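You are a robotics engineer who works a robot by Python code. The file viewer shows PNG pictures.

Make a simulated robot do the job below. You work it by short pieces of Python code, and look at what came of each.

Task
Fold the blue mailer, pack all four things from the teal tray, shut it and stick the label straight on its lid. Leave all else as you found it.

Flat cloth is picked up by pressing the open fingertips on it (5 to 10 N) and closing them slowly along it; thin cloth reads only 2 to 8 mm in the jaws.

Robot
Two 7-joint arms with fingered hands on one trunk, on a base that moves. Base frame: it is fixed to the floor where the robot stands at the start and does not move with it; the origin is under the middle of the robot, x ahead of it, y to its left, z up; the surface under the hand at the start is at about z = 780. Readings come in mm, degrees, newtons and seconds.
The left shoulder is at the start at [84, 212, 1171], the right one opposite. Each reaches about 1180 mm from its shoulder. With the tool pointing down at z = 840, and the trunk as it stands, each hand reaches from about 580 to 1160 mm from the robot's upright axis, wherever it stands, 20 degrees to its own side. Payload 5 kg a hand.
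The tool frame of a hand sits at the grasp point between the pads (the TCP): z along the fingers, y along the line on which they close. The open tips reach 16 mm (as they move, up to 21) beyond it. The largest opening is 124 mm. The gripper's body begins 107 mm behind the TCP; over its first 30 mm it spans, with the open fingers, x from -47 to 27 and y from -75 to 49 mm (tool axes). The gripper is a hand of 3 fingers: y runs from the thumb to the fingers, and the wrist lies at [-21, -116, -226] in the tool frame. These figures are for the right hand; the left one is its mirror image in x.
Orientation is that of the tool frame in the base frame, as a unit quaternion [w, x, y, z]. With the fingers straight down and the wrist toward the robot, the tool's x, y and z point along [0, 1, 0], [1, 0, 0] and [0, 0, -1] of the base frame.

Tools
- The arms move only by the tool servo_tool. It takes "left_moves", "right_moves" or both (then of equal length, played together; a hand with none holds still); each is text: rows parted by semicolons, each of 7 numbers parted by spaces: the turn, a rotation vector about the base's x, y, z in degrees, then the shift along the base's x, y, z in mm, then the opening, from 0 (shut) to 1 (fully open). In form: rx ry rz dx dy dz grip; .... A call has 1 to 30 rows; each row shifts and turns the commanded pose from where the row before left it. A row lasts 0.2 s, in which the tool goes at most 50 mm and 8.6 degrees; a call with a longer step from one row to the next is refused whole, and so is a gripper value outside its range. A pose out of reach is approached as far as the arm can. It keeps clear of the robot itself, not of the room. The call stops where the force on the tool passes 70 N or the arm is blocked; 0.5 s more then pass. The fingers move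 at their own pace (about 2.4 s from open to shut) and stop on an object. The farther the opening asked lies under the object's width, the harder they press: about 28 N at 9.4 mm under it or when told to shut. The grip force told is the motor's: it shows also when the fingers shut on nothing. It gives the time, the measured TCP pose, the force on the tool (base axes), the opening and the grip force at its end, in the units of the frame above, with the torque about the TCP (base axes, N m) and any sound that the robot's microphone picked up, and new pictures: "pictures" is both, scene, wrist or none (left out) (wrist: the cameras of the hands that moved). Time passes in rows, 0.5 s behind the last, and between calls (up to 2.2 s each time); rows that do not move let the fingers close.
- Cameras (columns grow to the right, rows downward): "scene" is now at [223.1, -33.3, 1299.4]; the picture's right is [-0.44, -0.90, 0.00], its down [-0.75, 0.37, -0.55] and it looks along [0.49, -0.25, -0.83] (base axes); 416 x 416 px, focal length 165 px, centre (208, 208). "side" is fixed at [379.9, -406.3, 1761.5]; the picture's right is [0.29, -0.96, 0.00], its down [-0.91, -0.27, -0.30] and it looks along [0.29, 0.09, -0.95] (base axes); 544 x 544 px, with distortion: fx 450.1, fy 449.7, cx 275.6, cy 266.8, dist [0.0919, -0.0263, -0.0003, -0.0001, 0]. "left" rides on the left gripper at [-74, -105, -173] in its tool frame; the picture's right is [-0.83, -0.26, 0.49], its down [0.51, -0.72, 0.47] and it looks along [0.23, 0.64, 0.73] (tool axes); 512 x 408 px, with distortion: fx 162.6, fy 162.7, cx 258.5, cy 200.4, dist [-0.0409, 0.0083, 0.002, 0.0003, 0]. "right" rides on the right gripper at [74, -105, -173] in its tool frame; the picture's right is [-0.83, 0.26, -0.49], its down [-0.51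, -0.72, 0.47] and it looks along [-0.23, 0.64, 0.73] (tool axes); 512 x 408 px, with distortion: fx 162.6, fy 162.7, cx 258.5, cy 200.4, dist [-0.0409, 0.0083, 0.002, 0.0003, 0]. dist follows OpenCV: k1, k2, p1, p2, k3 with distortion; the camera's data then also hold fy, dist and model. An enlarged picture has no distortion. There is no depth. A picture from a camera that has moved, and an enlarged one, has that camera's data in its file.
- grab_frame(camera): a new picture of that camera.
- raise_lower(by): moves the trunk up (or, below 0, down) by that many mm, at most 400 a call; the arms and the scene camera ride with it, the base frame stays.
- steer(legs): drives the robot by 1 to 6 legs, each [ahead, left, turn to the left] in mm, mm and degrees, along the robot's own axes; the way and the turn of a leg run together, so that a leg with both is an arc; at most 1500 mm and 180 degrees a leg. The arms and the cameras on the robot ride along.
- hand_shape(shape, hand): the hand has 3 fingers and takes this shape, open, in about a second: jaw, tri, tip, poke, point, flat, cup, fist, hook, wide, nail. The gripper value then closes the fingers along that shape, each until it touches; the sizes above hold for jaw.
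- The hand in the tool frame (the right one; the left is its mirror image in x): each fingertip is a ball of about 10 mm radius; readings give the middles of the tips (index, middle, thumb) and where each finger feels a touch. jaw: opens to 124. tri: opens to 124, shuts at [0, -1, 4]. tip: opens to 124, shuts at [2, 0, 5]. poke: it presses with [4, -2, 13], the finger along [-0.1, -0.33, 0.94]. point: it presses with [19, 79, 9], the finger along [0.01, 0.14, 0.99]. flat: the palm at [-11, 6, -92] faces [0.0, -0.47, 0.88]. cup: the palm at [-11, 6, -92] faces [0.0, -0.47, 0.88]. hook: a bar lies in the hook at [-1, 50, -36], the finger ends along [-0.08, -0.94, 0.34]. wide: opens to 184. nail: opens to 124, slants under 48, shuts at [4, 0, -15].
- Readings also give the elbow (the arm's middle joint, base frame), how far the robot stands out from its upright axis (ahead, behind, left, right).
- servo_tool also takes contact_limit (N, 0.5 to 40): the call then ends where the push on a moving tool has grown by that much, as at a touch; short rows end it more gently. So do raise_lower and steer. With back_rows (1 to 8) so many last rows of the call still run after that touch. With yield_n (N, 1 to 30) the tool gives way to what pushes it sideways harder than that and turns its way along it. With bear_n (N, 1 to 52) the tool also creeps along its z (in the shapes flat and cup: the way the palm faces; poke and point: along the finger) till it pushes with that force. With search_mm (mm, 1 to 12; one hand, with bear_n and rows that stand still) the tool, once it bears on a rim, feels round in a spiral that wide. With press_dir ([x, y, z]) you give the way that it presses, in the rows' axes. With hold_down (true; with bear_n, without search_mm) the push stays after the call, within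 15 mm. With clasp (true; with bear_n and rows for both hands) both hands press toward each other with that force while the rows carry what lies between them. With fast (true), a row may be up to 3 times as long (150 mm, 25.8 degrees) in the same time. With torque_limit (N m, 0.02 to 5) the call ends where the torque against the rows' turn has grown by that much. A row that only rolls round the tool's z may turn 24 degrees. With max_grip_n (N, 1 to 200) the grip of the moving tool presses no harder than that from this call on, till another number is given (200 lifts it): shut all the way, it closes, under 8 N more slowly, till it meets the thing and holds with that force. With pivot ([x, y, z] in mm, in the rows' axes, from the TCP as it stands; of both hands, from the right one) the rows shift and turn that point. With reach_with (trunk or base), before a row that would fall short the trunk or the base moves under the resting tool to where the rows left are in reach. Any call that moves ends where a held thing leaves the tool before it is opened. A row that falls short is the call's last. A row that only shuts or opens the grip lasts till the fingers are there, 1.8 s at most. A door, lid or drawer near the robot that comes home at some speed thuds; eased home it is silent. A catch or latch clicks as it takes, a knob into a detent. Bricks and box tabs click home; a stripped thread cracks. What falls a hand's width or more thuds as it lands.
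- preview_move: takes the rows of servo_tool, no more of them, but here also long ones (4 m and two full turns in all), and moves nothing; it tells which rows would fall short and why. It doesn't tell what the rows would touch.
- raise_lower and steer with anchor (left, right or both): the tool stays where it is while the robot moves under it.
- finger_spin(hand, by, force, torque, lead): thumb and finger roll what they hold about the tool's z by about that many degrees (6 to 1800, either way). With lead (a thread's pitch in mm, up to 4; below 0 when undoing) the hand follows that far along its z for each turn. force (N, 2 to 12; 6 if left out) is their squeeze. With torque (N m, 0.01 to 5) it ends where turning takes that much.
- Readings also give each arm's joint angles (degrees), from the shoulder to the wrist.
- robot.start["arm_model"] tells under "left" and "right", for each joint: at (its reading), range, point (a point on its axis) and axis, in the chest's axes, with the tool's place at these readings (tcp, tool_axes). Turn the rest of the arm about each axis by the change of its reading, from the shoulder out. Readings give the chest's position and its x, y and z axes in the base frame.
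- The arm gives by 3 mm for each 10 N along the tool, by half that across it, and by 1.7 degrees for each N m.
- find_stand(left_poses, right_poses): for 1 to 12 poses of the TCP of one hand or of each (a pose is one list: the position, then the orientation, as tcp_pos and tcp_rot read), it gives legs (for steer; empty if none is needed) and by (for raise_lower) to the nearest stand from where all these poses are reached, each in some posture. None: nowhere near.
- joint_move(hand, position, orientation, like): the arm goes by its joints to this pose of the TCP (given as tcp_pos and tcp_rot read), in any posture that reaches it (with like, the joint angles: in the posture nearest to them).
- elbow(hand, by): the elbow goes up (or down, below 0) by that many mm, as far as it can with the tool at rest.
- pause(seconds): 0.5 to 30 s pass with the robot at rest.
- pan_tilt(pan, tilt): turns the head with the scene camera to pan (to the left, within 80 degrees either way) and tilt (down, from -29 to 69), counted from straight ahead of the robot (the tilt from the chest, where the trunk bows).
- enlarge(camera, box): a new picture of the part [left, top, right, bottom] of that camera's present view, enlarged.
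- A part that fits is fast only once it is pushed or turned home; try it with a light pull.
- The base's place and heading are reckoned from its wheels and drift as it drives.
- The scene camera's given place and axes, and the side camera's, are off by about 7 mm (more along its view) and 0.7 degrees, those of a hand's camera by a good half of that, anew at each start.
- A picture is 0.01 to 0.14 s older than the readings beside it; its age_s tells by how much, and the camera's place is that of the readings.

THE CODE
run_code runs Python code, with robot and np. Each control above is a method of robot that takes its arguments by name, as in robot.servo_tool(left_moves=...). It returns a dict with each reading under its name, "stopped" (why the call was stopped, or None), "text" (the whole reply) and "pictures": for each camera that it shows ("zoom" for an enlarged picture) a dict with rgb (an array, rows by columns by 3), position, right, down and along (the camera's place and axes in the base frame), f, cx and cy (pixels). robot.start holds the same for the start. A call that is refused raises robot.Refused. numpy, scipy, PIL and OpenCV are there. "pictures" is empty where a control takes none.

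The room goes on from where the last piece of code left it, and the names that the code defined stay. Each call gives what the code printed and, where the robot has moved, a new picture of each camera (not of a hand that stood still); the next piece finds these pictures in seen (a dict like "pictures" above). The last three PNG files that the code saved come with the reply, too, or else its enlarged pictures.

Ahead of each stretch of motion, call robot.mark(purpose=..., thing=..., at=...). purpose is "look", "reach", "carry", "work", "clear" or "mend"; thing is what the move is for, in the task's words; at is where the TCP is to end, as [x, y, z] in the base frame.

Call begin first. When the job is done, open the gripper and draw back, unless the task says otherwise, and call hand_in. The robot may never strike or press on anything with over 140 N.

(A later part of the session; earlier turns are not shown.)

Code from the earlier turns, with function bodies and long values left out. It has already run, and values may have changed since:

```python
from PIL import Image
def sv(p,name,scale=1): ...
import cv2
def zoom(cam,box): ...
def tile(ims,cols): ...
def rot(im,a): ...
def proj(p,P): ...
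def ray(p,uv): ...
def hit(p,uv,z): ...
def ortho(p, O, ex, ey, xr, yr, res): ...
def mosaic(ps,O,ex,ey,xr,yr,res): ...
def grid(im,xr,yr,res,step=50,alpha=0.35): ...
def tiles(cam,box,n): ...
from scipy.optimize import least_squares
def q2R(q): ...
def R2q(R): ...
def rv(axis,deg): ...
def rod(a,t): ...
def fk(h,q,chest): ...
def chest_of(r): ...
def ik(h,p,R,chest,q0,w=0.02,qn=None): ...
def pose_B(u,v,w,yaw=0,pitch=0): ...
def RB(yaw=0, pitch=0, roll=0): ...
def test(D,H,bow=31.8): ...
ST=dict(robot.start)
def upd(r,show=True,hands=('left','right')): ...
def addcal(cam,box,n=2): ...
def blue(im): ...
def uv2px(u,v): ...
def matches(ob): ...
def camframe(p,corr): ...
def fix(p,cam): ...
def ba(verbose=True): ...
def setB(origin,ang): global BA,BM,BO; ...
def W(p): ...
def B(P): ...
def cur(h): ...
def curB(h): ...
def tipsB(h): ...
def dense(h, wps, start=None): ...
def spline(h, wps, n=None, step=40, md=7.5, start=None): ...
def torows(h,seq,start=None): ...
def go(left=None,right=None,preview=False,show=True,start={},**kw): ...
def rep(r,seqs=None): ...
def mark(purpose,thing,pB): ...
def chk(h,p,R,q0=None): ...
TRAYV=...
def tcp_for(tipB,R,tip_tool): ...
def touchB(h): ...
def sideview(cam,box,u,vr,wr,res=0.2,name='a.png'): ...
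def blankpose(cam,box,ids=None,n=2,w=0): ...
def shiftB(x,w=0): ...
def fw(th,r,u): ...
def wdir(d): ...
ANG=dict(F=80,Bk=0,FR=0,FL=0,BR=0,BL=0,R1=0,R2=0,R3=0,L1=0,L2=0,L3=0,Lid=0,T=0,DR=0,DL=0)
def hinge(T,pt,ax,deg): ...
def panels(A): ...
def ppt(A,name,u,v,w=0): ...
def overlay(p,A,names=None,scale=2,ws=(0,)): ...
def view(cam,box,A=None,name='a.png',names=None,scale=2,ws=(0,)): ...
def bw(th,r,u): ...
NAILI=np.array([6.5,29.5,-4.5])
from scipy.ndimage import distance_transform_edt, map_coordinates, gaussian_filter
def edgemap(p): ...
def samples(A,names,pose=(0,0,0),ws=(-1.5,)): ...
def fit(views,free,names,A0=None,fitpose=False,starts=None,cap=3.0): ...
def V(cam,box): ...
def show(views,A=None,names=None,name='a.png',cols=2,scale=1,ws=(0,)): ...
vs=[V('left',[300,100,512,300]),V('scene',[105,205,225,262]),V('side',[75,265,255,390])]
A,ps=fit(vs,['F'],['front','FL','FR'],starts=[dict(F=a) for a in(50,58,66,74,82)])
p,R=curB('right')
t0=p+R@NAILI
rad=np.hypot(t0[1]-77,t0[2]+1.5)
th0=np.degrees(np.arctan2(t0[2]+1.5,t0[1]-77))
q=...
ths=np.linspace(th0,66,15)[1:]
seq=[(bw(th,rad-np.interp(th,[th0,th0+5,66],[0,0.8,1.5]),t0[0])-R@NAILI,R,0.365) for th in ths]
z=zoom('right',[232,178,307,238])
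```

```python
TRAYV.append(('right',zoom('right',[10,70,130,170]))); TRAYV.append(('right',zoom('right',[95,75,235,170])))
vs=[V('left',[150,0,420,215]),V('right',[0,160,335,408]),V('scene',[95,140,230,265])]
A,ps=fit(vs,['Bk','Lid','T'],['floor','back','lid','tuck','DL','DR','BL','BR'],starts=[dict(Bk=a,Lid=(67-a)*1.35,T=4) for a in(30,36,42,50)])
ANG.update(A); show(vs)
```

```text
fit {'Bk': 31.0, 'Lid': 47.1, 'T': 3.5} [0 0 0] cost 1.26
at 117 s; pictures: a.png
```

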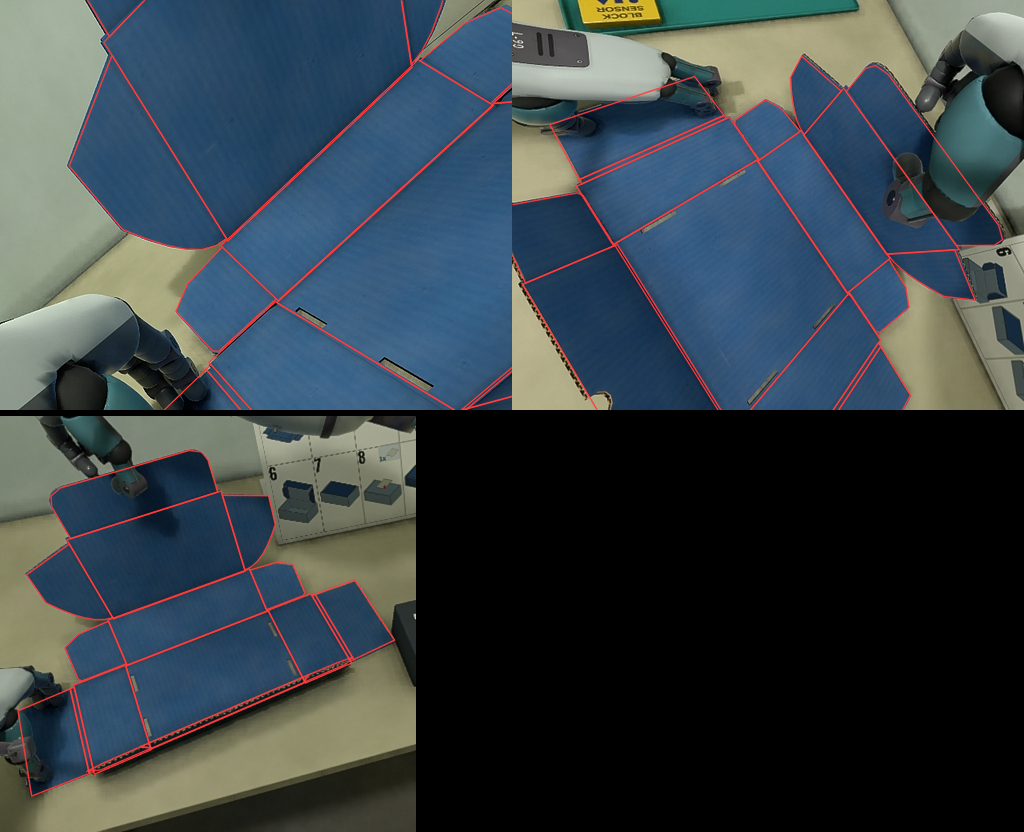

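```python
def lidpt(bk,l2,s,u,off=1.5):
    a=np.radians(bk); b_=np.radians(bk+l2)
    return np.array([u,77+77.5*np.cos(a)+s*np.cos(b_)+off*np.sin(b_),-1.5+77.5*np.sin(a)+s*np.sin(b_)-off*np.cos(b_)])
NAILI=np.array([8.0,27.6,-4.7])
p,R=curB('right'); t0=p+R@NAILI; rad=np.hypot(t0[1]-77,t0[2]+1.5); th0=np.degrees(np.arctan2(t0[2]+1.5,t0[1]-77)); print(t0,rad,th0,lidpt(31,47.1+1.1,219,-44))
q=ST['right_joint angles']
for pt_,R_ in[(bw(100,276,-44),RB(42,-6)),(bw(136,275,-44),RB(58,-8)),(lidpt(81,40,207,-44),RB(70,-16)),(lidpt(81,40,205,-44),RB(95,-14,0)),(lidpt(84,36,130,-44),RB(95,-8,0)),(lidpt(90,31,60,-44),RB(92,-5,0)),(lidpt(143,26,60,-44),RB(88,-5,0))]:
    q=chk('right',pt_-R_@NAILI,R_,q)
ths=np.linspace(th0,136,22)[1:]
seq=[]
for th in ths:
    R_=RB(np.interp(th,[th0,80,136],[27,29,55]),np.interp(th,[th0,136],[-6,-8]))
    seq.append((bw(th,rad-np.interp(th,[th0,th0+6,136],[0,1,3.5]),t0[0])-R_@NAILI,R_,0.365))
go(right=seq,preview=True)
```

```text
[-43.94313084 183.32625749 254.74344868] 277.42742838768777 67.46436806482119 [-44.         185.94040457 253.25528674]
right [-19.  14. 269.] [ 61.  25. -41. 118.  48. -98.  18.] err 0.0 elbow [ 373. -223.  254.] wrist [ 58. -40. 505.]
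right [ -16. -129.  189.] [ 52.  33. -48. 133.  50. -92.  13.] err 0.0 elbow [ 431. -298.  222.] wrist [  66. -155.  428.]
right [-15. -18. 256.] [  65.   24.  -44.  114.   62. -103.   -5.] err 0.1 elbow [ 364. -204.  271.] wrist [ 38. -15. 505.]
right [-17.  -5. 254.] [  66.   22.  -44.  108.   70. -104.  -30.] err 0.1 elbow [ 351. -196.  274.] wrist [ 39.  21. 501.]
right [-17.  32. 188.] [ 61.  22. -42. 101.  69. -96. -39.] err 0.1 elbow [ 353. -221.  244.] wrist [ 64.  60. 428.]
right [-16.  56. 126.] [ 57.  22. -41.  95.  67. -89. -44.] err 0.1 elbow [ 349. -241.  222.] wrist [ 78.  81. 361.]
right [-16. -36.  56.] [ 49.  29. -47. 107.  63. -79. -36.] err 0.1 elbow [ 403. -307.  197.] wrist [ 80. -19. 291.]
21 rows; every row is in reach
right fingertips at the last pose, as now bent (base frame): [[463.0, -88.0, 979.0], [451.0, -119.0, 1026.0], [415.0, -130.0, 992.0]]
at 117 s; pictures: scene, side
```

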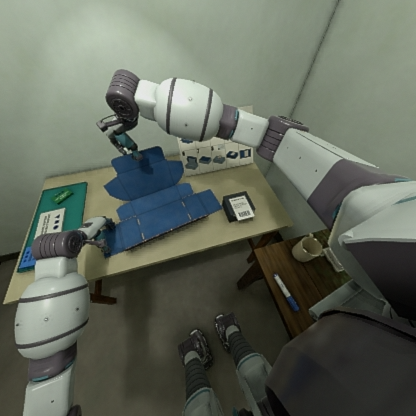

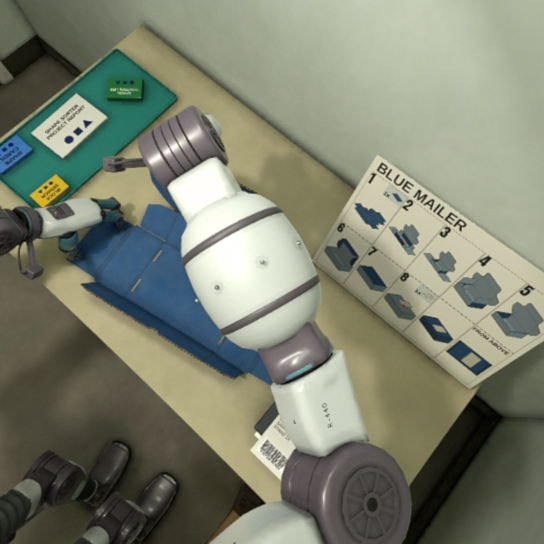

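```python
mark('work','blue mailer back wall',seq[-1][0])
r=go(right=seq+[seq[-1]]*2); print(touchB('right'))
vs=[V('left',[250,0,512,260]),V('right',[120,130,440,408]),V('scene',[95,140,230,265])]
A,ps=fit(vs,['Bk','Lid','T'],['back','lid','tuck','DL','DR','BL','BR'],starts=[dict(Bk=a,Lid=(136-a)*1.32,T=4) for a in(85,92,100,107)])
ANG.update(A); show(vs)
```

```text
t 122.3 stopped: None
  | left_mean force: [-2.02, -1.03, 35.98]
  | left_touch: [[-14.3, 57.9, 15.2], [12.3, 52.1, 15.7], [-3.5, -66.5, 13.3]]
  | right_mean force: [-0.06, 0.16, 0.91]
  | right_touch: [[7.9, 28.0, -4.2], -, -]
  | right joints allow a turn about the tool's z of: [120.0, -210.0]
right tcpB [ -17.7 -129.2  187.1] err [-1.3  0.3 -0.9] 0.3deg F [-1.4 -0.2  1.3] T [ 0.03  0.01 -0.02] open 45.0 gf 0.1
   tips [[-47.4, -112.3, 196.0], [-13.9, -116.9, 242.7], [5.8, -149.1, 207.9]] tool [[3.1, 32.4, -13.7], [-12.3, -4.1, -55.6], [2.9, -33.3, -16.2]]
   q [72.3, 42.3, -71.5, 132.7, 54.0, -76.7, 28.6] elbowB [ 491. -235.  346.]
[array([ -45.5, -119.5,  187.3])]
fit {'Bk': 96.9, 'Lid': 52.5, 'T': 1.9} [0 0 0] cost 1.40
at 122 s; pictures: scene, right, side, a.png
```

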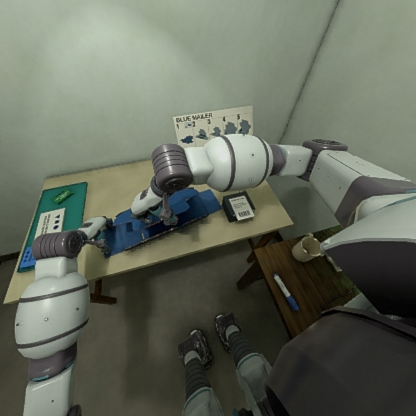

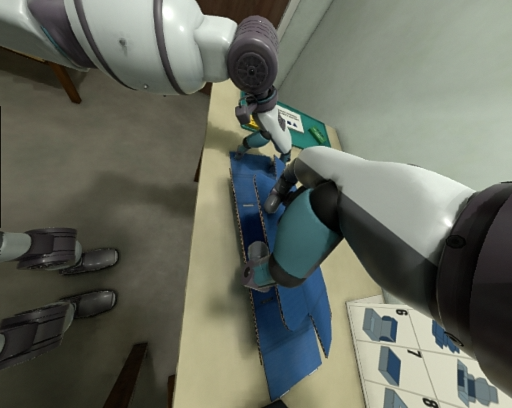

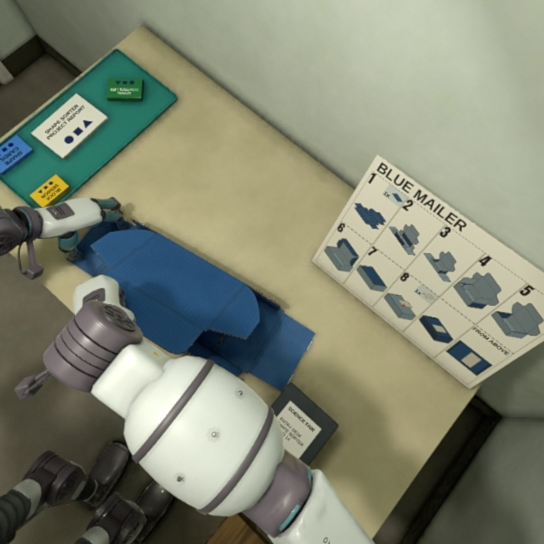

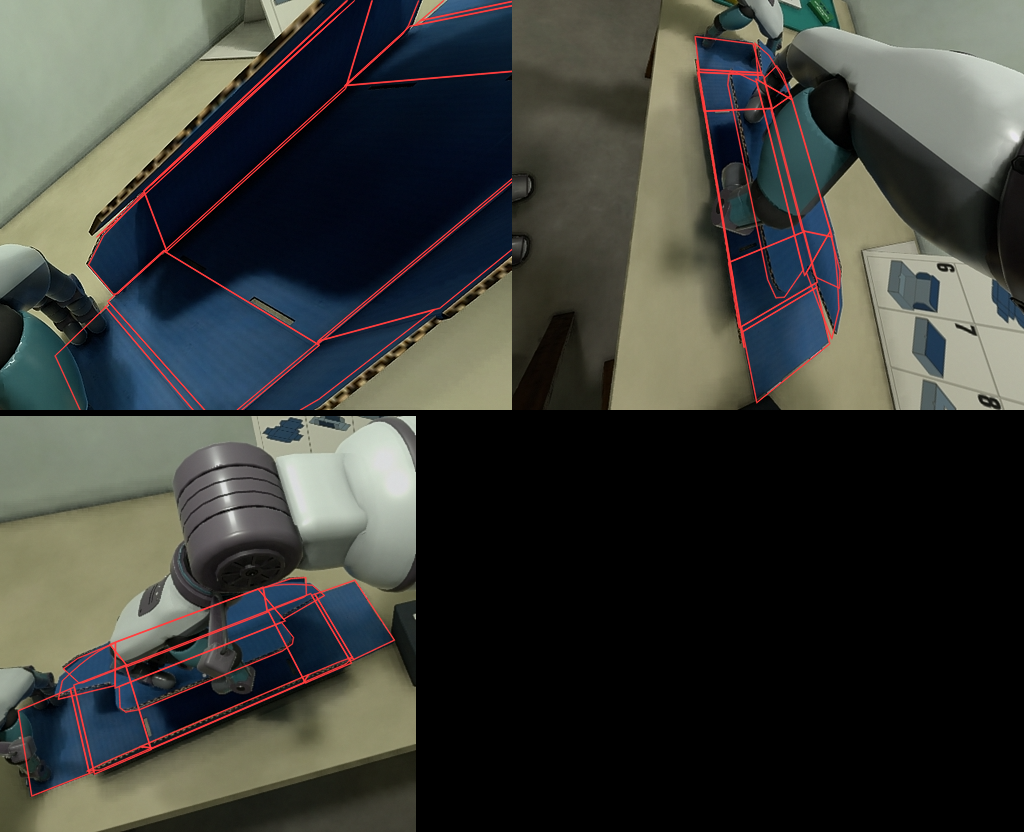

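```python
IX=np.array([3.1,32.4,-14.2])
def facept(bk,l2,s,u):
    # ball centre for contact on the lid's outer face (s>=0) or on the back wall (s<0)
    if s>=0: P_=lidpt(bk,l2,s,u); be=np.radians(bk+l2)
    else: P_=lidpt(bk,0,s,u); be=np.radians(bk)
    d=max(9.2,5.1*np.sin(be)-10*np.cos(be))
    return P_+d*np.array([0,np.sin(be),-np.cos(be)])
print(facept(97,52.5,218,-47),tipsB('right')[0])
wp=[]
for bk,l2,s,yaw,pt in[(93,50,213,68,-13),(87,46,202,84,-15),(81,42,165,93,-12),(82,39,110,94,-10),(86,35,55,94,-8),(94,31,10,94,-8),(106,30,-8,93,-8),(121,30,-10,92,-8),(136,30,-10,90,-8)]:
    R_=RB(yaw,pt); c=facept(bk,l2,s,-45); print(c.round(0)); wp.append((c-R_@IX,R_,0.365))
seq=spline('right',wp,step=18,md=6); print(len(seq))
go(right=seq,preview=True)
```

```text
[ -47.         -113.83188954  197.01246197] [ -47.41899366 -112.32529519  196.04894292]
[-45. -90. 214.]
[-45. -48. 232.]
[-45.   9. 220.]
[-45.  41. 175.]
[-45.  64. 129.]
[-45.  75.  91.]
[-45.  68.  68.]
[-45.  52.  62.]
[-45.  37.  54.]
21
21 rows; every row is in reach
right fingertips at the last pose, as now bent (base frame): [[608.0, -126.0, 838.0], [615.0, -160.0, 884.0], [592.0, -189.0, 849.0]]
at 122 s; pictures: scene, side
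```

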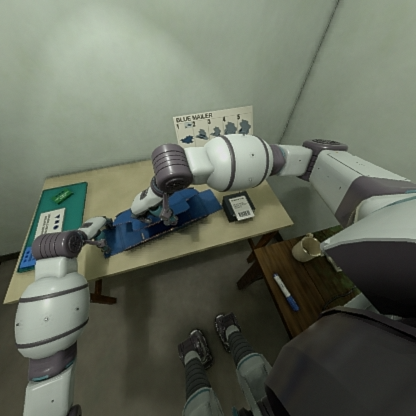

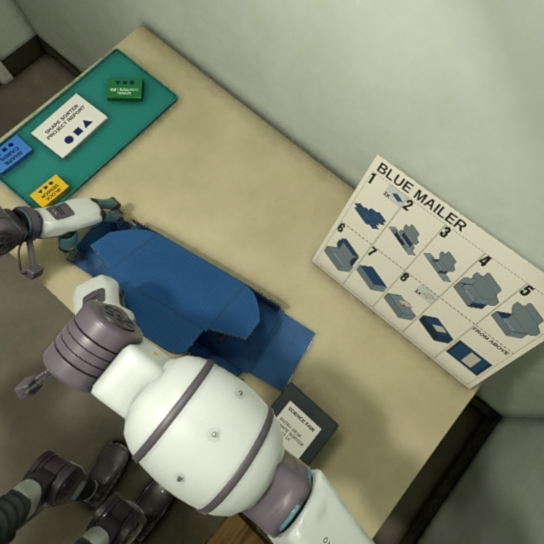

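```python
mark('work','blue mailer back wall',seq[-1][0])
r=go(right=seq+[seq[-1]]*2); print(touchB('right'))
vs=[V('left',[230,60,512,300]),V('right',[120,100,480,408]),V('scene',[95,150,230,275]),V('side',[60,190,330,420])]
A,ps=fit(vs,['Bk','Lid','T'],['back','lid','tuck','DL','DR','BL','BR'],starts=[dict(Bk=136,Lid=a,T=0) for a in(15,22,30,37)])
ANG.update(A); show(vs)
```

```text
t 127.2 stopped: None
  | left_mean force: [-2.14, -0.41, 36.01]
  | left_touch: [[-12.7, 58.4, 15.1], [12.9, 52.3, 15.1], [-2.8, -65.5, 14.2]]
  | right_mean force: [2.24, -0.73, 0.67]
  | right_touch: [[7.9, 29.5, -3.1], -, -]
  | right joints allow a turn about the tool's z of: [130.0, -150.0]
right tcpB [-11.9  40.9  45.3] err [-1.   0.9  0.7] 0.5deg F [-1.2  2.3  1. ] T [ 0.01  0.04 -0.04] open 47.0 gf 0.0
   tips [[-45.9, 38.0, 54.4], [-15.5, 53.0, 101.0], [18.8, 37.7, 65.9]] tool [[3.1, 32.4, -13.7], [-12.3, -4.1, -55.6], [2.9, -33.3, -16.2]]
   q [71.6, 32.8, -73.4, 93.6, 77.7, -63.9, -37.1] elbowB [ 423. -201.  317.]
[array([-41.6,  33.2,  44.3])]
fit {'Bk': 134.4, 'Lid': 31.1, 'T': -2.0} [0 0 0] cost 1.54
at 127 s; pictures: scene, right, side, a.png
```

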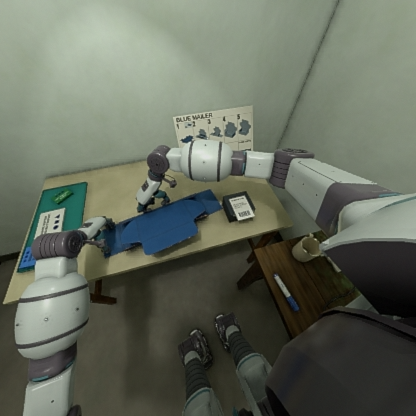

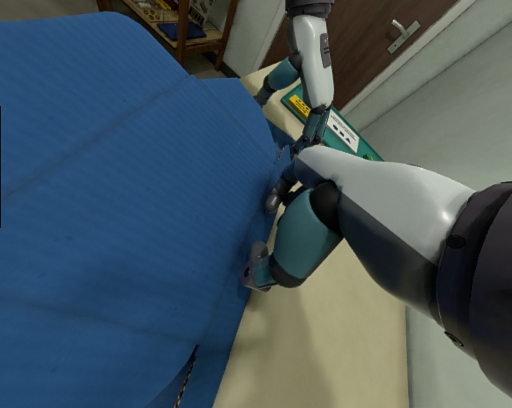

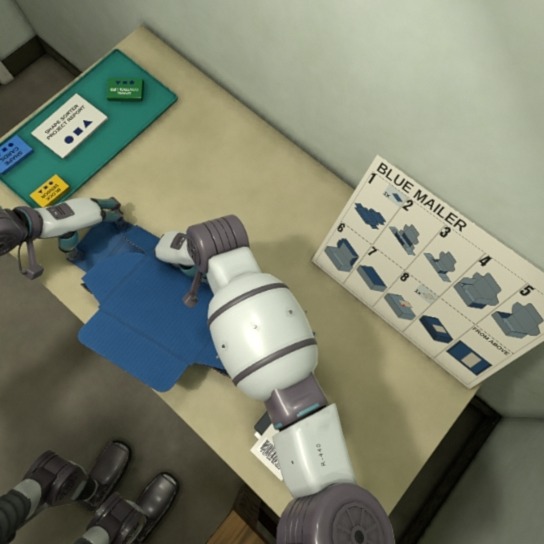

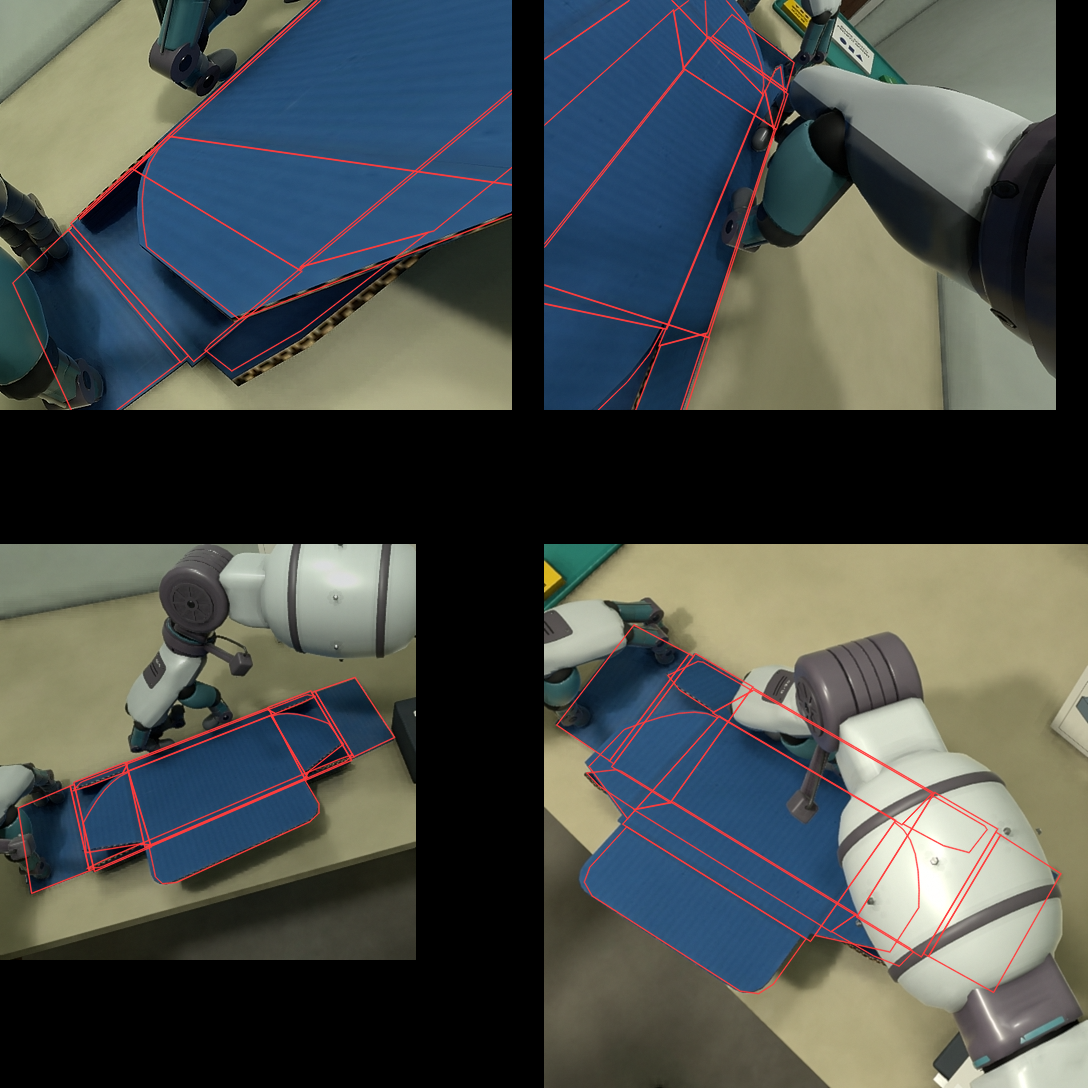

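```python
wp=[]
for bk,u,roll in[(143,-45,0),(152,-45,0)]:
    R_=RB(90,-8,roll); c=facept(bk,30,-11,u); wp.append((c-R_@IX,R_,0.365))
seq1=spline('right',wp,step=7)
mark('work','blue mailer back wall',seq1[-1][0])
r=go(right=seq1+[seq1[-1]]*2); print(touchB('right'))
vs=[V('left',[230,60,512,300]),V('scene',[95,150,230,275]),V('side',[60,190,330,420])]
A,ps=fit(vs,['Bk','Lid','T'],['back','lid','tuck','DL','DR','BL','BR'],starts=[dict(Bk=149,Lid=a,T=0) for a in(8,15,22,30)]); ANG.update(A)
wp=[]
for bk,u,pt,roll in[(128,-40,-8,0),(102,5,-6,5),(83,75,-2,12),(68,135,4,14)]:
    R_=RB(90,pt,roll); c=facept(bk,30,-14,u); print(c.round(0)); wp.append((c-R_@IX,R_,0.365))
IX7=np.array([0,52,3.5]); R_=RB(90,12,12)
wp.append((np.array([182,124,50])-R_@IX7,R_,0.7))
seq=spline('right',wp,step=25); print(len(seq))
go(right=seq,preview=True); show(vs)
```

```text
t 128.7 stopped: None
  | left_mean force: [-2.2, -1.32, 37.28]
  | left_touch: [[-13.4, 58.5, 15.7], [12.8, 52.0, 14.3], [-1.2, -66.6, 14.0]]
  | right_mean force: [7.45, -0.14, 11.59]
  | right_touch: [[8.3, 26.9, -6.3], -, -]
  | right joints allow a turn about the tool's z of: [130.0, -150.0]
right tcpB [-10.6  28.5  37.3] err [0.4 1.1 5.9] 0.7deg F [-0.5  5.8 11.4] T [-0.12  0.3  -0.16] open 44.8 gf 0.1
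   tips [[-43.3, 24.4, 49.1], [-13.6, 40.9, 93.0], [20.4, 25.5, 57.7]] tool [[4.3, 30.9, -15.9], [-12.3, -4.1, -55.6], [2.9, -33.3, -16.2]]
   q [70.5, 33.3, -73.5, 94.5, 77.6, -63.3, -37.0] elbowB [ 428. -212.  313.]
[array([-38.1,  20.3,  40.1])]
fit {'Bk': 143.0, 'Lid': 35.3, 'T': -13.5} [0 0 0] cost 1.74
[-40.  47.  56.]
[ 5. 74. 63.]
[75. 95. 60.]
[135. 111.  53.]
12
12 rows; every row is in reach
right fingertips at the last pose, as now bent (base frame): [[630.0, -391.0, 840.0], [642.0, -437.0, 869.0], [615.0, -453.0, 829.0]]
at 130 s; pictures: scene, right, side, a.png
```

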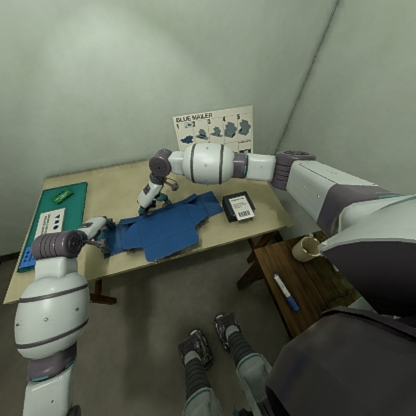

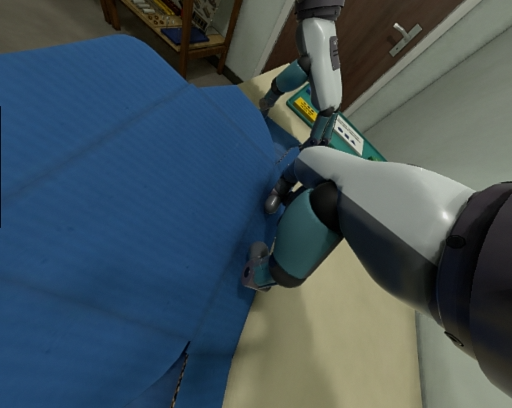

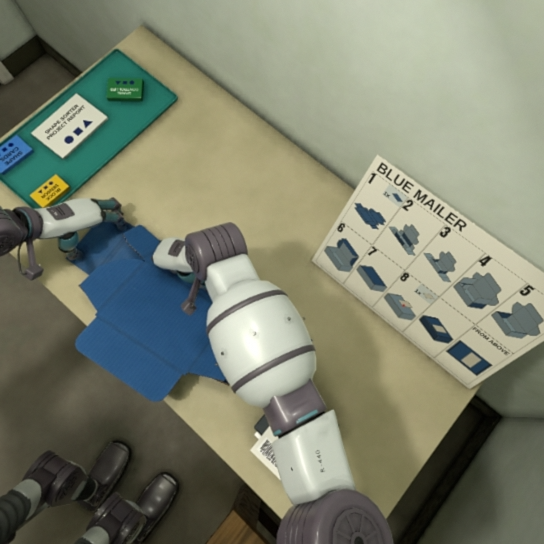

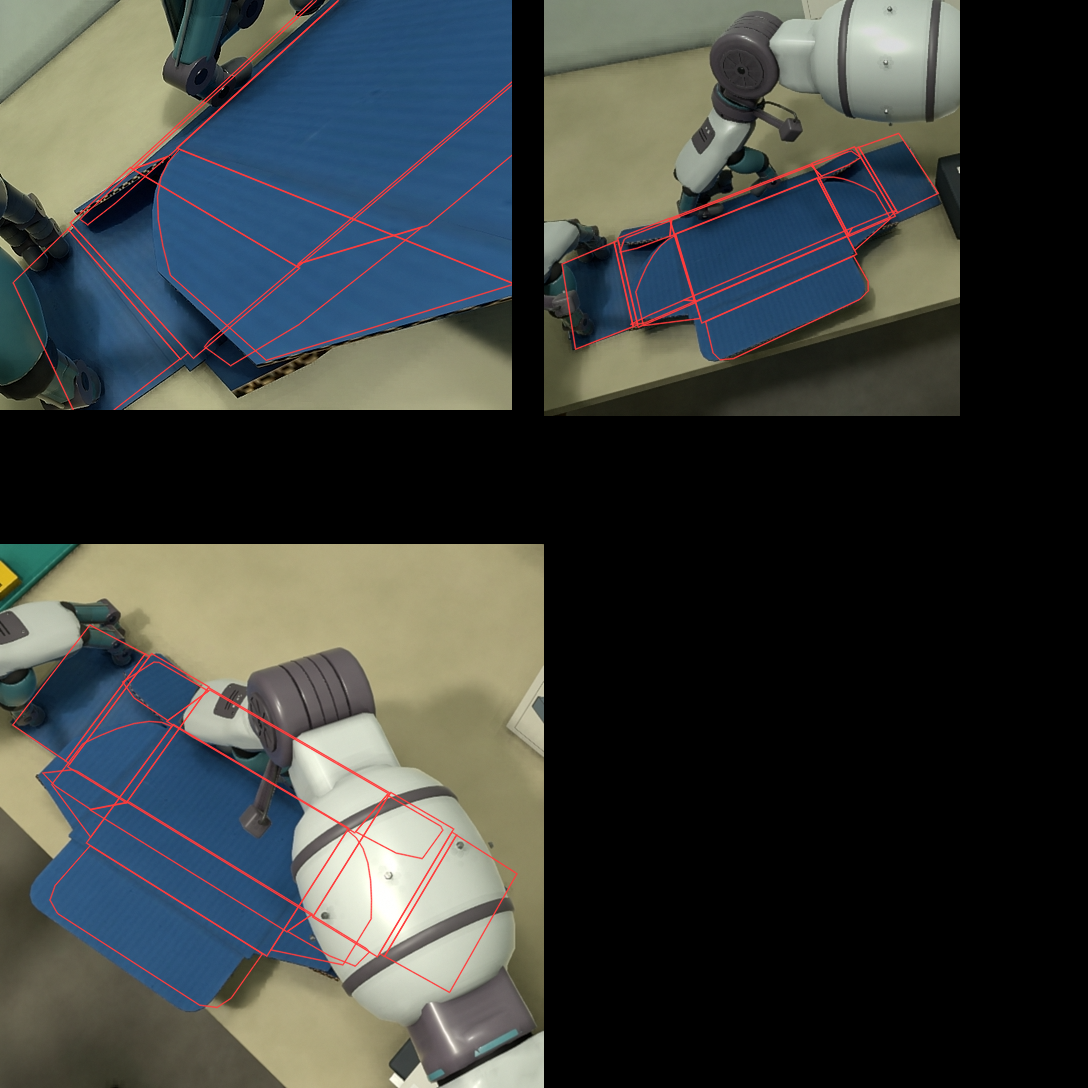

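```python
cmdW=(W(seq1[-1][0]),BM@seq1[-1][1])
A,ps=fit(vs,['Bk','Lid','T'],['back','lid','tuck','DL','DR','BL','BR','R1','R3','L1','L3'],fitpose=True,starts=[dict(Bk=145,Lid=a,T=0) for a in(18,25,30)]); ANG.update(A); shiftB(ps); show(vs)
wp=[]
for bk,u,pt,roll in[(128,-40,-8,0),(102,5,-6,5),(83,75,-2,12),(68,135,4,14)]:
    R_=RB(90,pt,roll); c=facept(bk,30,-14,u); wp.append((c-R_@IX,R_,0.365))
R_=RB(90,12,12)
wp.append((np.array([182,126,50])-R_@IX7,R_,0.7))
st=(B(cmdW[0]),BM.T@cmdW[1])
seq=spline('right',wp,step=25,start=st)
mark('reach','blue mailer back right ear',seq[-1][0])
r=go(right=seq,start={'right':st})
vs2=[V('left',[150,0,512,290]),V('right',[60,60,440,408]),V('scene',[95,130,230,265]),V('side',[60,170,330,400])]
A,ps=fit(vs2,['Bk','Lid','T','F'],['floor','back','lid','tuck','DL','DR','BL','BR','R1','R3','L1','L3','front','FL','FR'],fitpose=True,starts=[dict(Bk=b_,Lid=a,T=0,F=66) for a in(20,28) for b_ in(62,70)]); ANG.update(A); shiftB(ps); show(vs2,name='b.png')
```

```text
fit {'Bk': 142.6, 'Lid': 25.5, 'T': 2.1} [-2.62 -9.48 -2.11] cost 1.58
t 133.0 stopped: None
  | left_touch: [[-13.2, 57.9, 14.9], [13.0, 51.5, 14.8], [-0.6, -66.7, 15.3]]
  | right joints allow a turn about the tool's z of: [230.0, -100.0]
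right tcpB [234.4 126.1  42.4] err [ 0.8 -0.6 -0.1] 0.5deg F [-0.9 -0.1  0.2] T [ 0.01 -0.02 -0.01] open 85.5 gf 0.1
   tips [[182.0, 124.0, 48.8], [249.3, 149.8, 93.8], [286.8, 125.6, 27.1]] tool [[0.7, 52.6, 4.8], [-12.1, -4.3, -57.1], [0.0, -54.5, 4.3]]
   q [66.7, 41.2, -57.5, 63.6, 113.2, -79.9, -78.7] elbowB [ 495. -220.  317.]
fit {'Bk': 78.3, 'Lid': 27.6, 'T': 1.2, 'F': 67.4} [0.48 1.11 0.19] cost 1.19
at 133 s; pictures: scene, right, side, a.png, b.png
```

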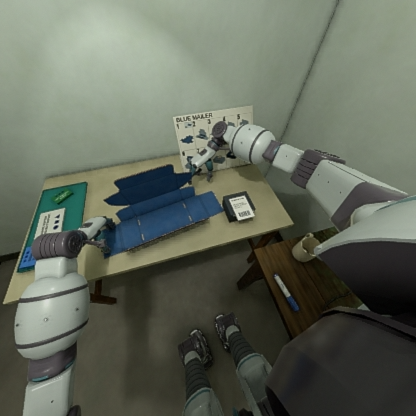

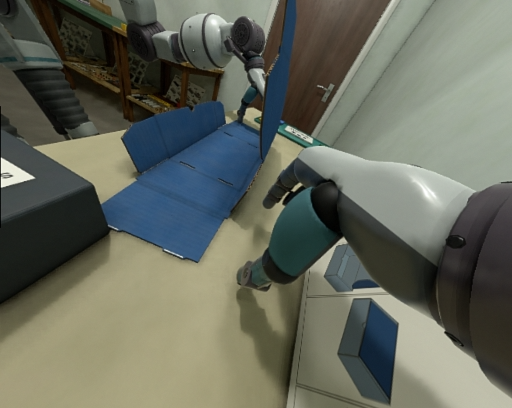

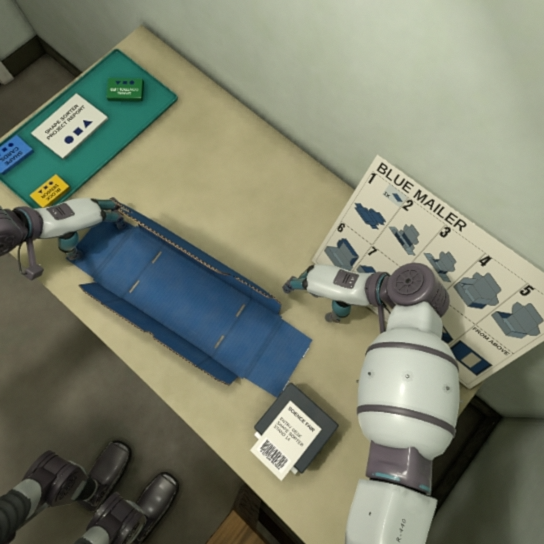

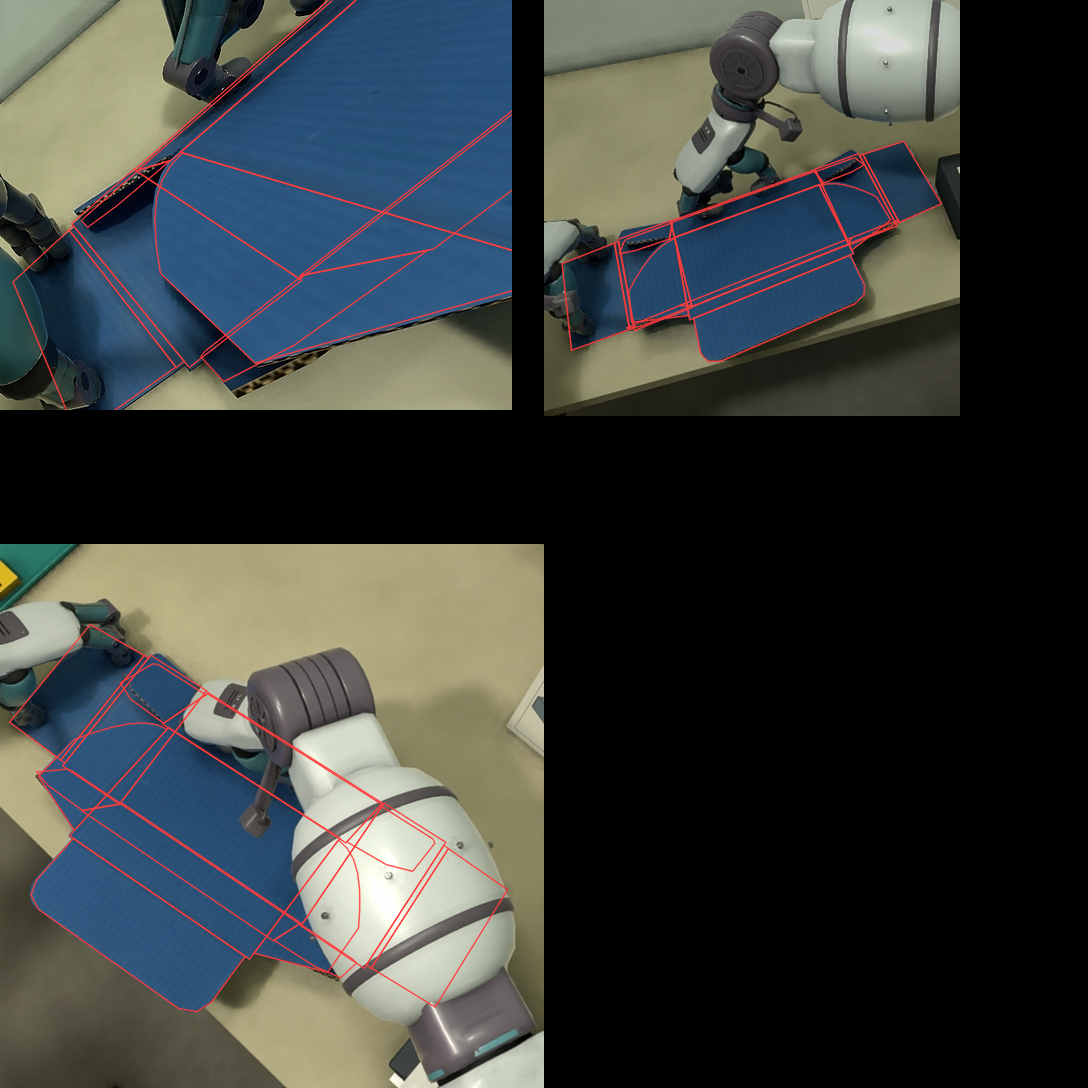

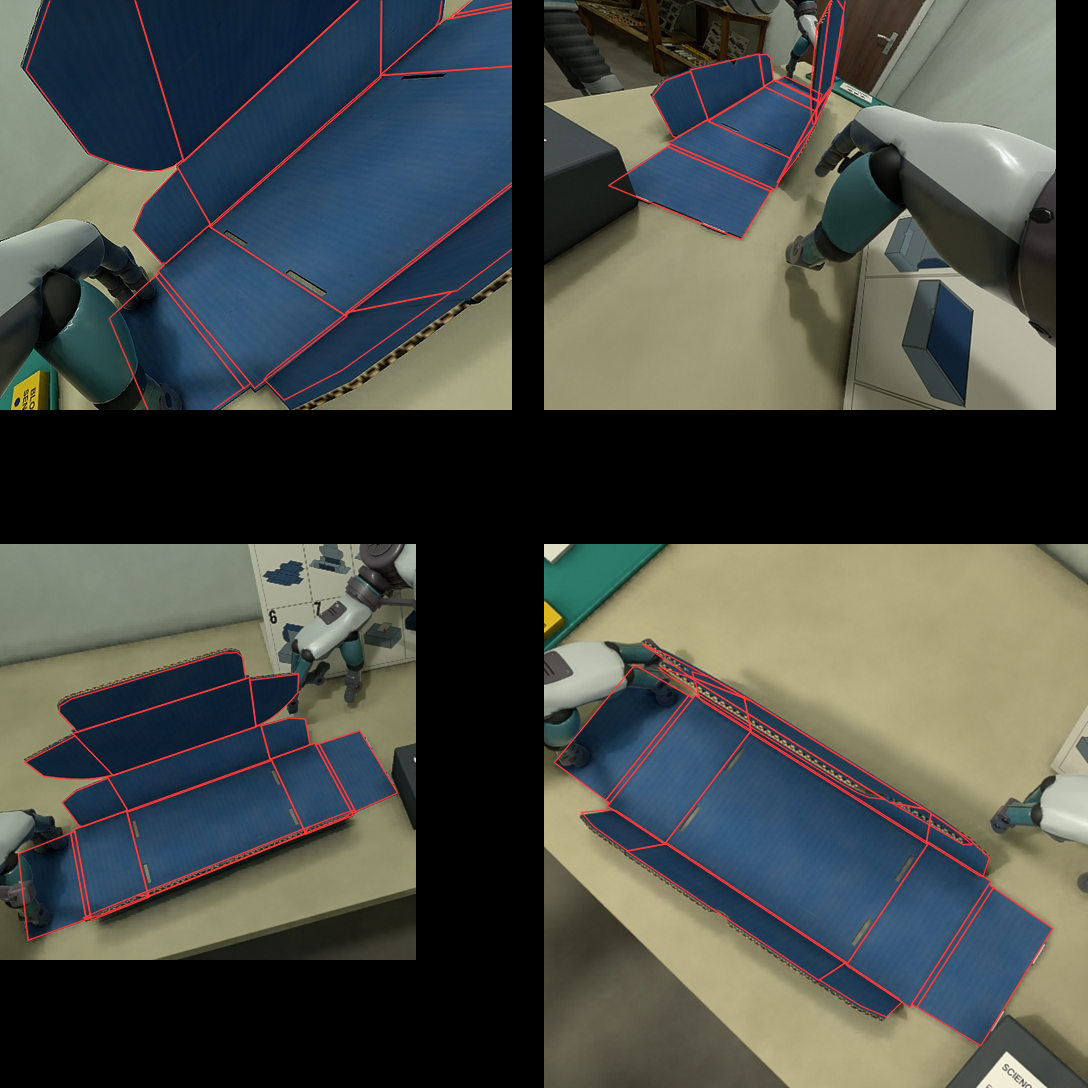

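```python
def earpt(side,wall,wang,phi,a,h,d=11.5):
    # side +1 right/-1 left; wall +1 back/-1 front
    t=np.radians(wang); up=np.array([0,wall*np.cos(t),np.sin(t)]); nin=np.array([0,-wall*np.sin(t),np.cos(t)]); uu=np.array([side,0,0.])
    f=np.radians(phi); e=np.cos(f)*uu+np.sin(f)*nin; n=np.sin(f)*uu-np.cos(f)*nin
    return np.array([side*118,wall*77,-1.5])+h*up+a*e+d*n
IX7=np.array([0.5,52.5,4.5])
wp=[]
for phi,a,h,wa,roll in[(0,60,49,80,6),(25,60,46,84,-2),(50,57,43,85,-10),(75,55,41,82,-16),(100,53,40,78,-20),(125,52,41,74,-23),(145,52,42,71,-25)]:
    R_=RB(90,12,roll); c=earpt(1,1,wa,phi,a,h)+[4*np.sin(np.radians(phi)),0,0]; print(phi,c.round(0)); wp.append((c-R_@IX7,R_,0.7))
seq=spline('right',wp,step=12); print(len(seq))
go(right=seq,preview=True)
mark('work','blue mailer back right ear',seq[-1][0])
r=go(right=seq+[seq[-1]]*2); print(touchB('right'))
vs=[V('left',[270,30,450,175]),V('right',[130,90,330,290]),V('scene',[140,150,230,240]),V('side',[170,240,330,400])]
A,ps=fit(vs,['Bk','Lid','BR'],['back','lid','tuck','DR','BR','R1','R3'],fitpose=True,starts=[dict(Bk=72,Lid=27,BR=a) for a in(120,135,150)]); ANG.update(A); shiftB(ps); show(vs)
```

```text
0 [178.  97.  45.]
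25 [179.  67.  46.]
50 [167.  45.  44.]
75 [147.  33.  46.]
100 [124.  32.  49.]
125 [101.  41.  51.]
145 [84. 54. 51.]
15
15 rows; every row is in reach
right fingertips at the last pose, as now bent (base frame): [[582.0, -253.0, 833.0], [548.0, -315.0, 881.0], [552.0, -353.0, 812.0]]
t 137.6 stopped: None
  | left_mean force: [-3.03, 1.38, 35.51]
  | left_touch: [[-14.0, 57.4, 14.8], [12.2, 51.5, 14.7], [3.1, -67.4, 13.2]]
  | right_mean force: [0.94, -0.57, 0.53]
  | right_touch: [[12.9, 54.9, -22.3], -, [10.0, -53.2, 0.5]]
  | right joints allow a turn about the tool's z of: [100.0, -210.0]
right tcpB [137.4  51.7  44.6] err [ 0.8 -0.4  0.3] 0.5deg F [0.3 0.4 0.6] T [-0.04  0.05 -0.01] open 88.2 gf 3.7
   tips [[86.7, 54.2, 49.6], [154.0, 37.2, 103.7], [186.8, 54.4, 30.4]] tool [[0.3, 50.6, 6.5], [-12.6, -3.5, -61.7], [-1.2, -51.3, 4.1]]
   q [49.3, 55.0, -56.6, 105.4, 88.5, -33.4, -69.6] elbowB [ 580. -351.  309.]
[array([86.9, 30.7, 70.9]), array([188.3,  42.8,  28.6])]
fit {'Bk': 99.3, 'Lid': -0.4, 'BR': 179.4} [-0.7  -7.67 -1.94] cost 1.54
at 138 s; pictures: scene, right, side, a.png
```

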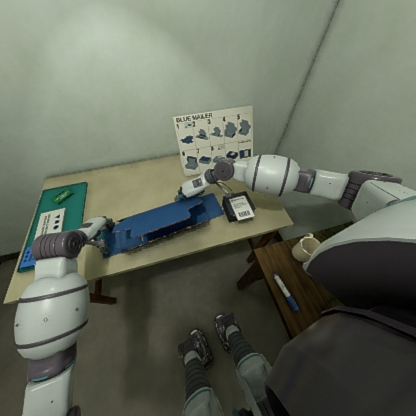

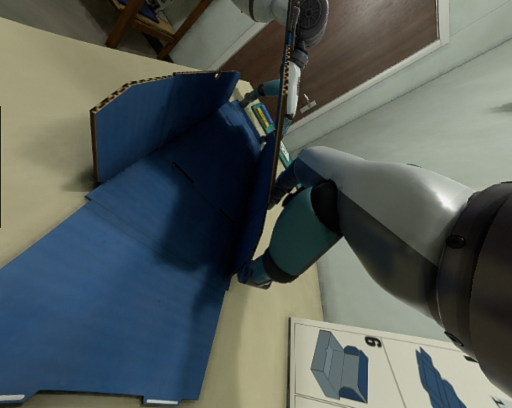

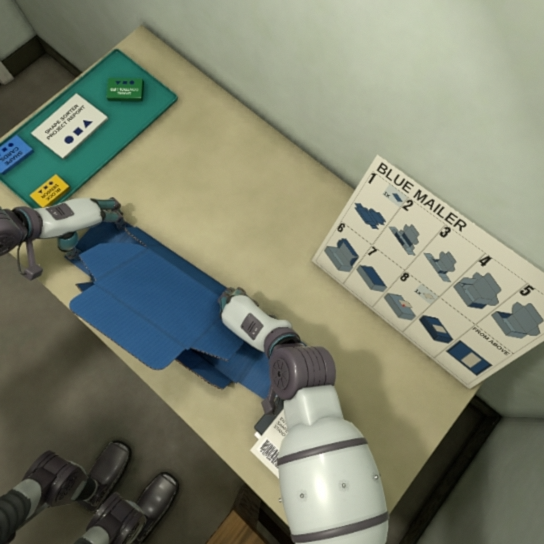

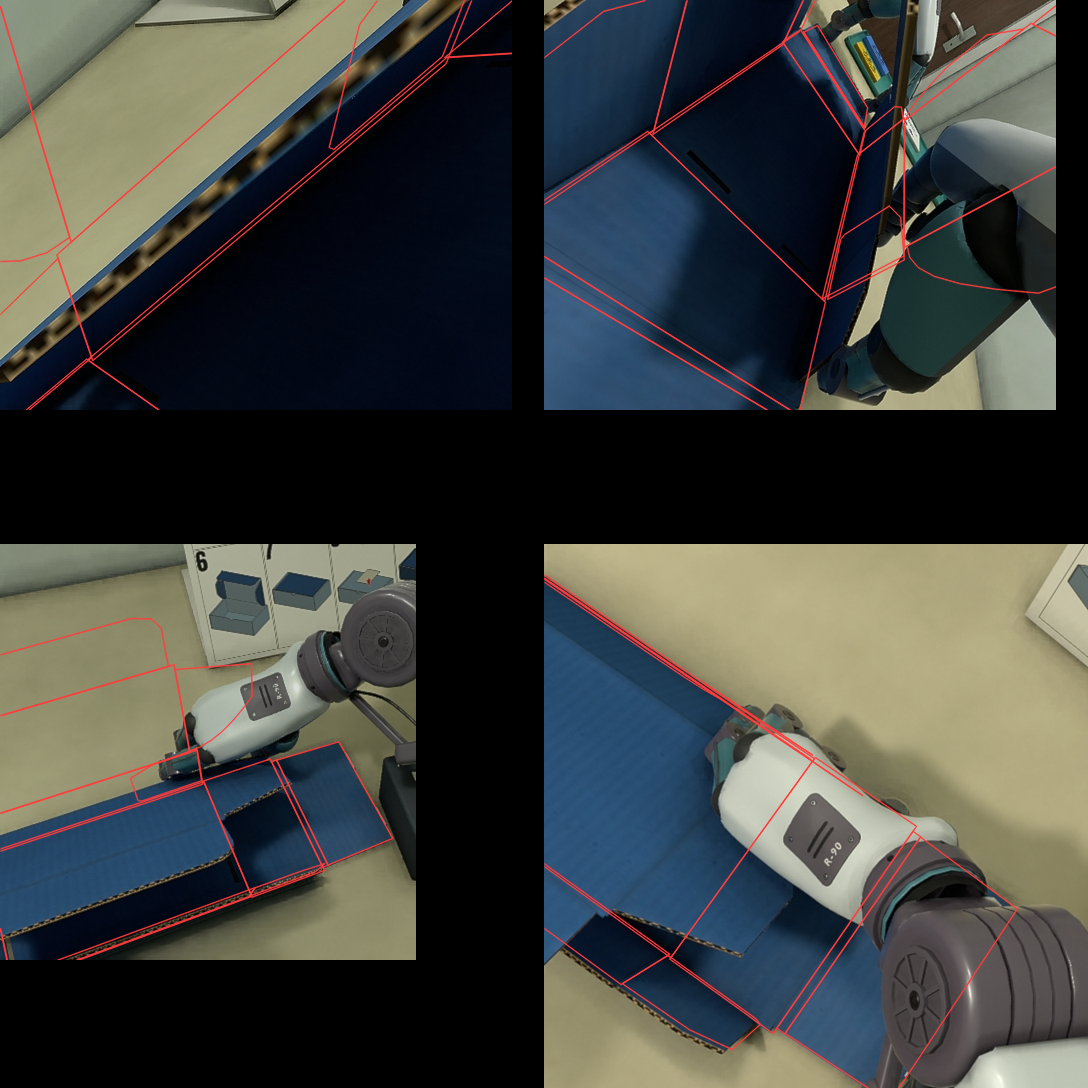

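```python
print(tipsB('right').round(0),curB('left')[0])
mark('mend','blue mailer back right ear',(236,122,34))
wp=[]
for c,roll in[((96,80,50),-16),((130,103,48),-3),((165,116,44),6),((184,118,40),8)]:
    R_=RB(90,12,roll); wp.append((np.array(c)-R_@IX7,R_,0.7))
r=go(right=spline('right',wp,step=22))
vs2=[V('left',[150,0,512,290]),V('right',[60,60,440,408]),V('scene',[95,130,230,265]),V('side',[60,170,330,400])]
A,ps=fit(vs2,['Bk','Lid','T','F','BR'],['floor','back','lid','tuck','DL','DR','BL','BR','R1','R3','L1','L3','front','FL','FR'],fitpose=True,starts=[dict(Bk=78,Lid=27,T=0,F=66,BR=a) for a in(0,12)]); ANG.update(A); shiftB(ps); show(vs2)
print(BO,BA,curB('left')[0],tipsB('left').round(0))
```

```text
[[ 85.  65.  50.]
 [153.  50. 104.]
 [185.  68.  30.]] [-241.68779391    5.07838933   15.01353412]
t 138.6 stopped: stopped in row 3 (right hand): the held thing left the tool; the commanded pose is now the measured one
  | left_touch: [[-13.1, 58.2, 14.3], [12.2, 52.9, 15.0], [2.2, -66.3, 14.5]]
  | right_touch: [[13.0, 56.3, -22.7], -, -]
  | right joints allow a turn about the tool's z of: [210.0, -200.0]
  | stopped in row 3 (right hand): the held thing left the tool; the commanded pose is now the measured one
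right tcpB [149.4  78.3  46.3] err [-86.8 -40.9  12.9] 24.6deg F [0.  0.5 0.9] T [-0.03 -0.02 -0.03] open 86.4 gf 0.1
   tips [[96.8, 79.8, 53.0], [164.9, 74.3, 101.8], [201.0, 79.5, 32.2]] tool [[-0.3, 52.9, 4.7], [-12.6, -3.6, -56.2], [-0.2, -53.4, 3.3]]
   q [52.4, 53.0, -55.8, 99.9, 94.9, -41.9, -69.5] elbowB [ 583. -303.  309.]
fit {'Bk': 104.5, 'Lid': -5.7, 'T': -4.9, 'F': 67.2, 'BR': 3.6} [-2.78 -0.03  0.12] cost 1.26
[ 547.00544611 -151.4647921   782.28646588] -17.854273472139393 [-240.20502937    4.14817351   14.71353412] [[-221.   56.   11.]
 [-245.   59.   12.]
 [-257.  -52.   13.]]
at 139 s; pictures: scene, right, side, a.png
```

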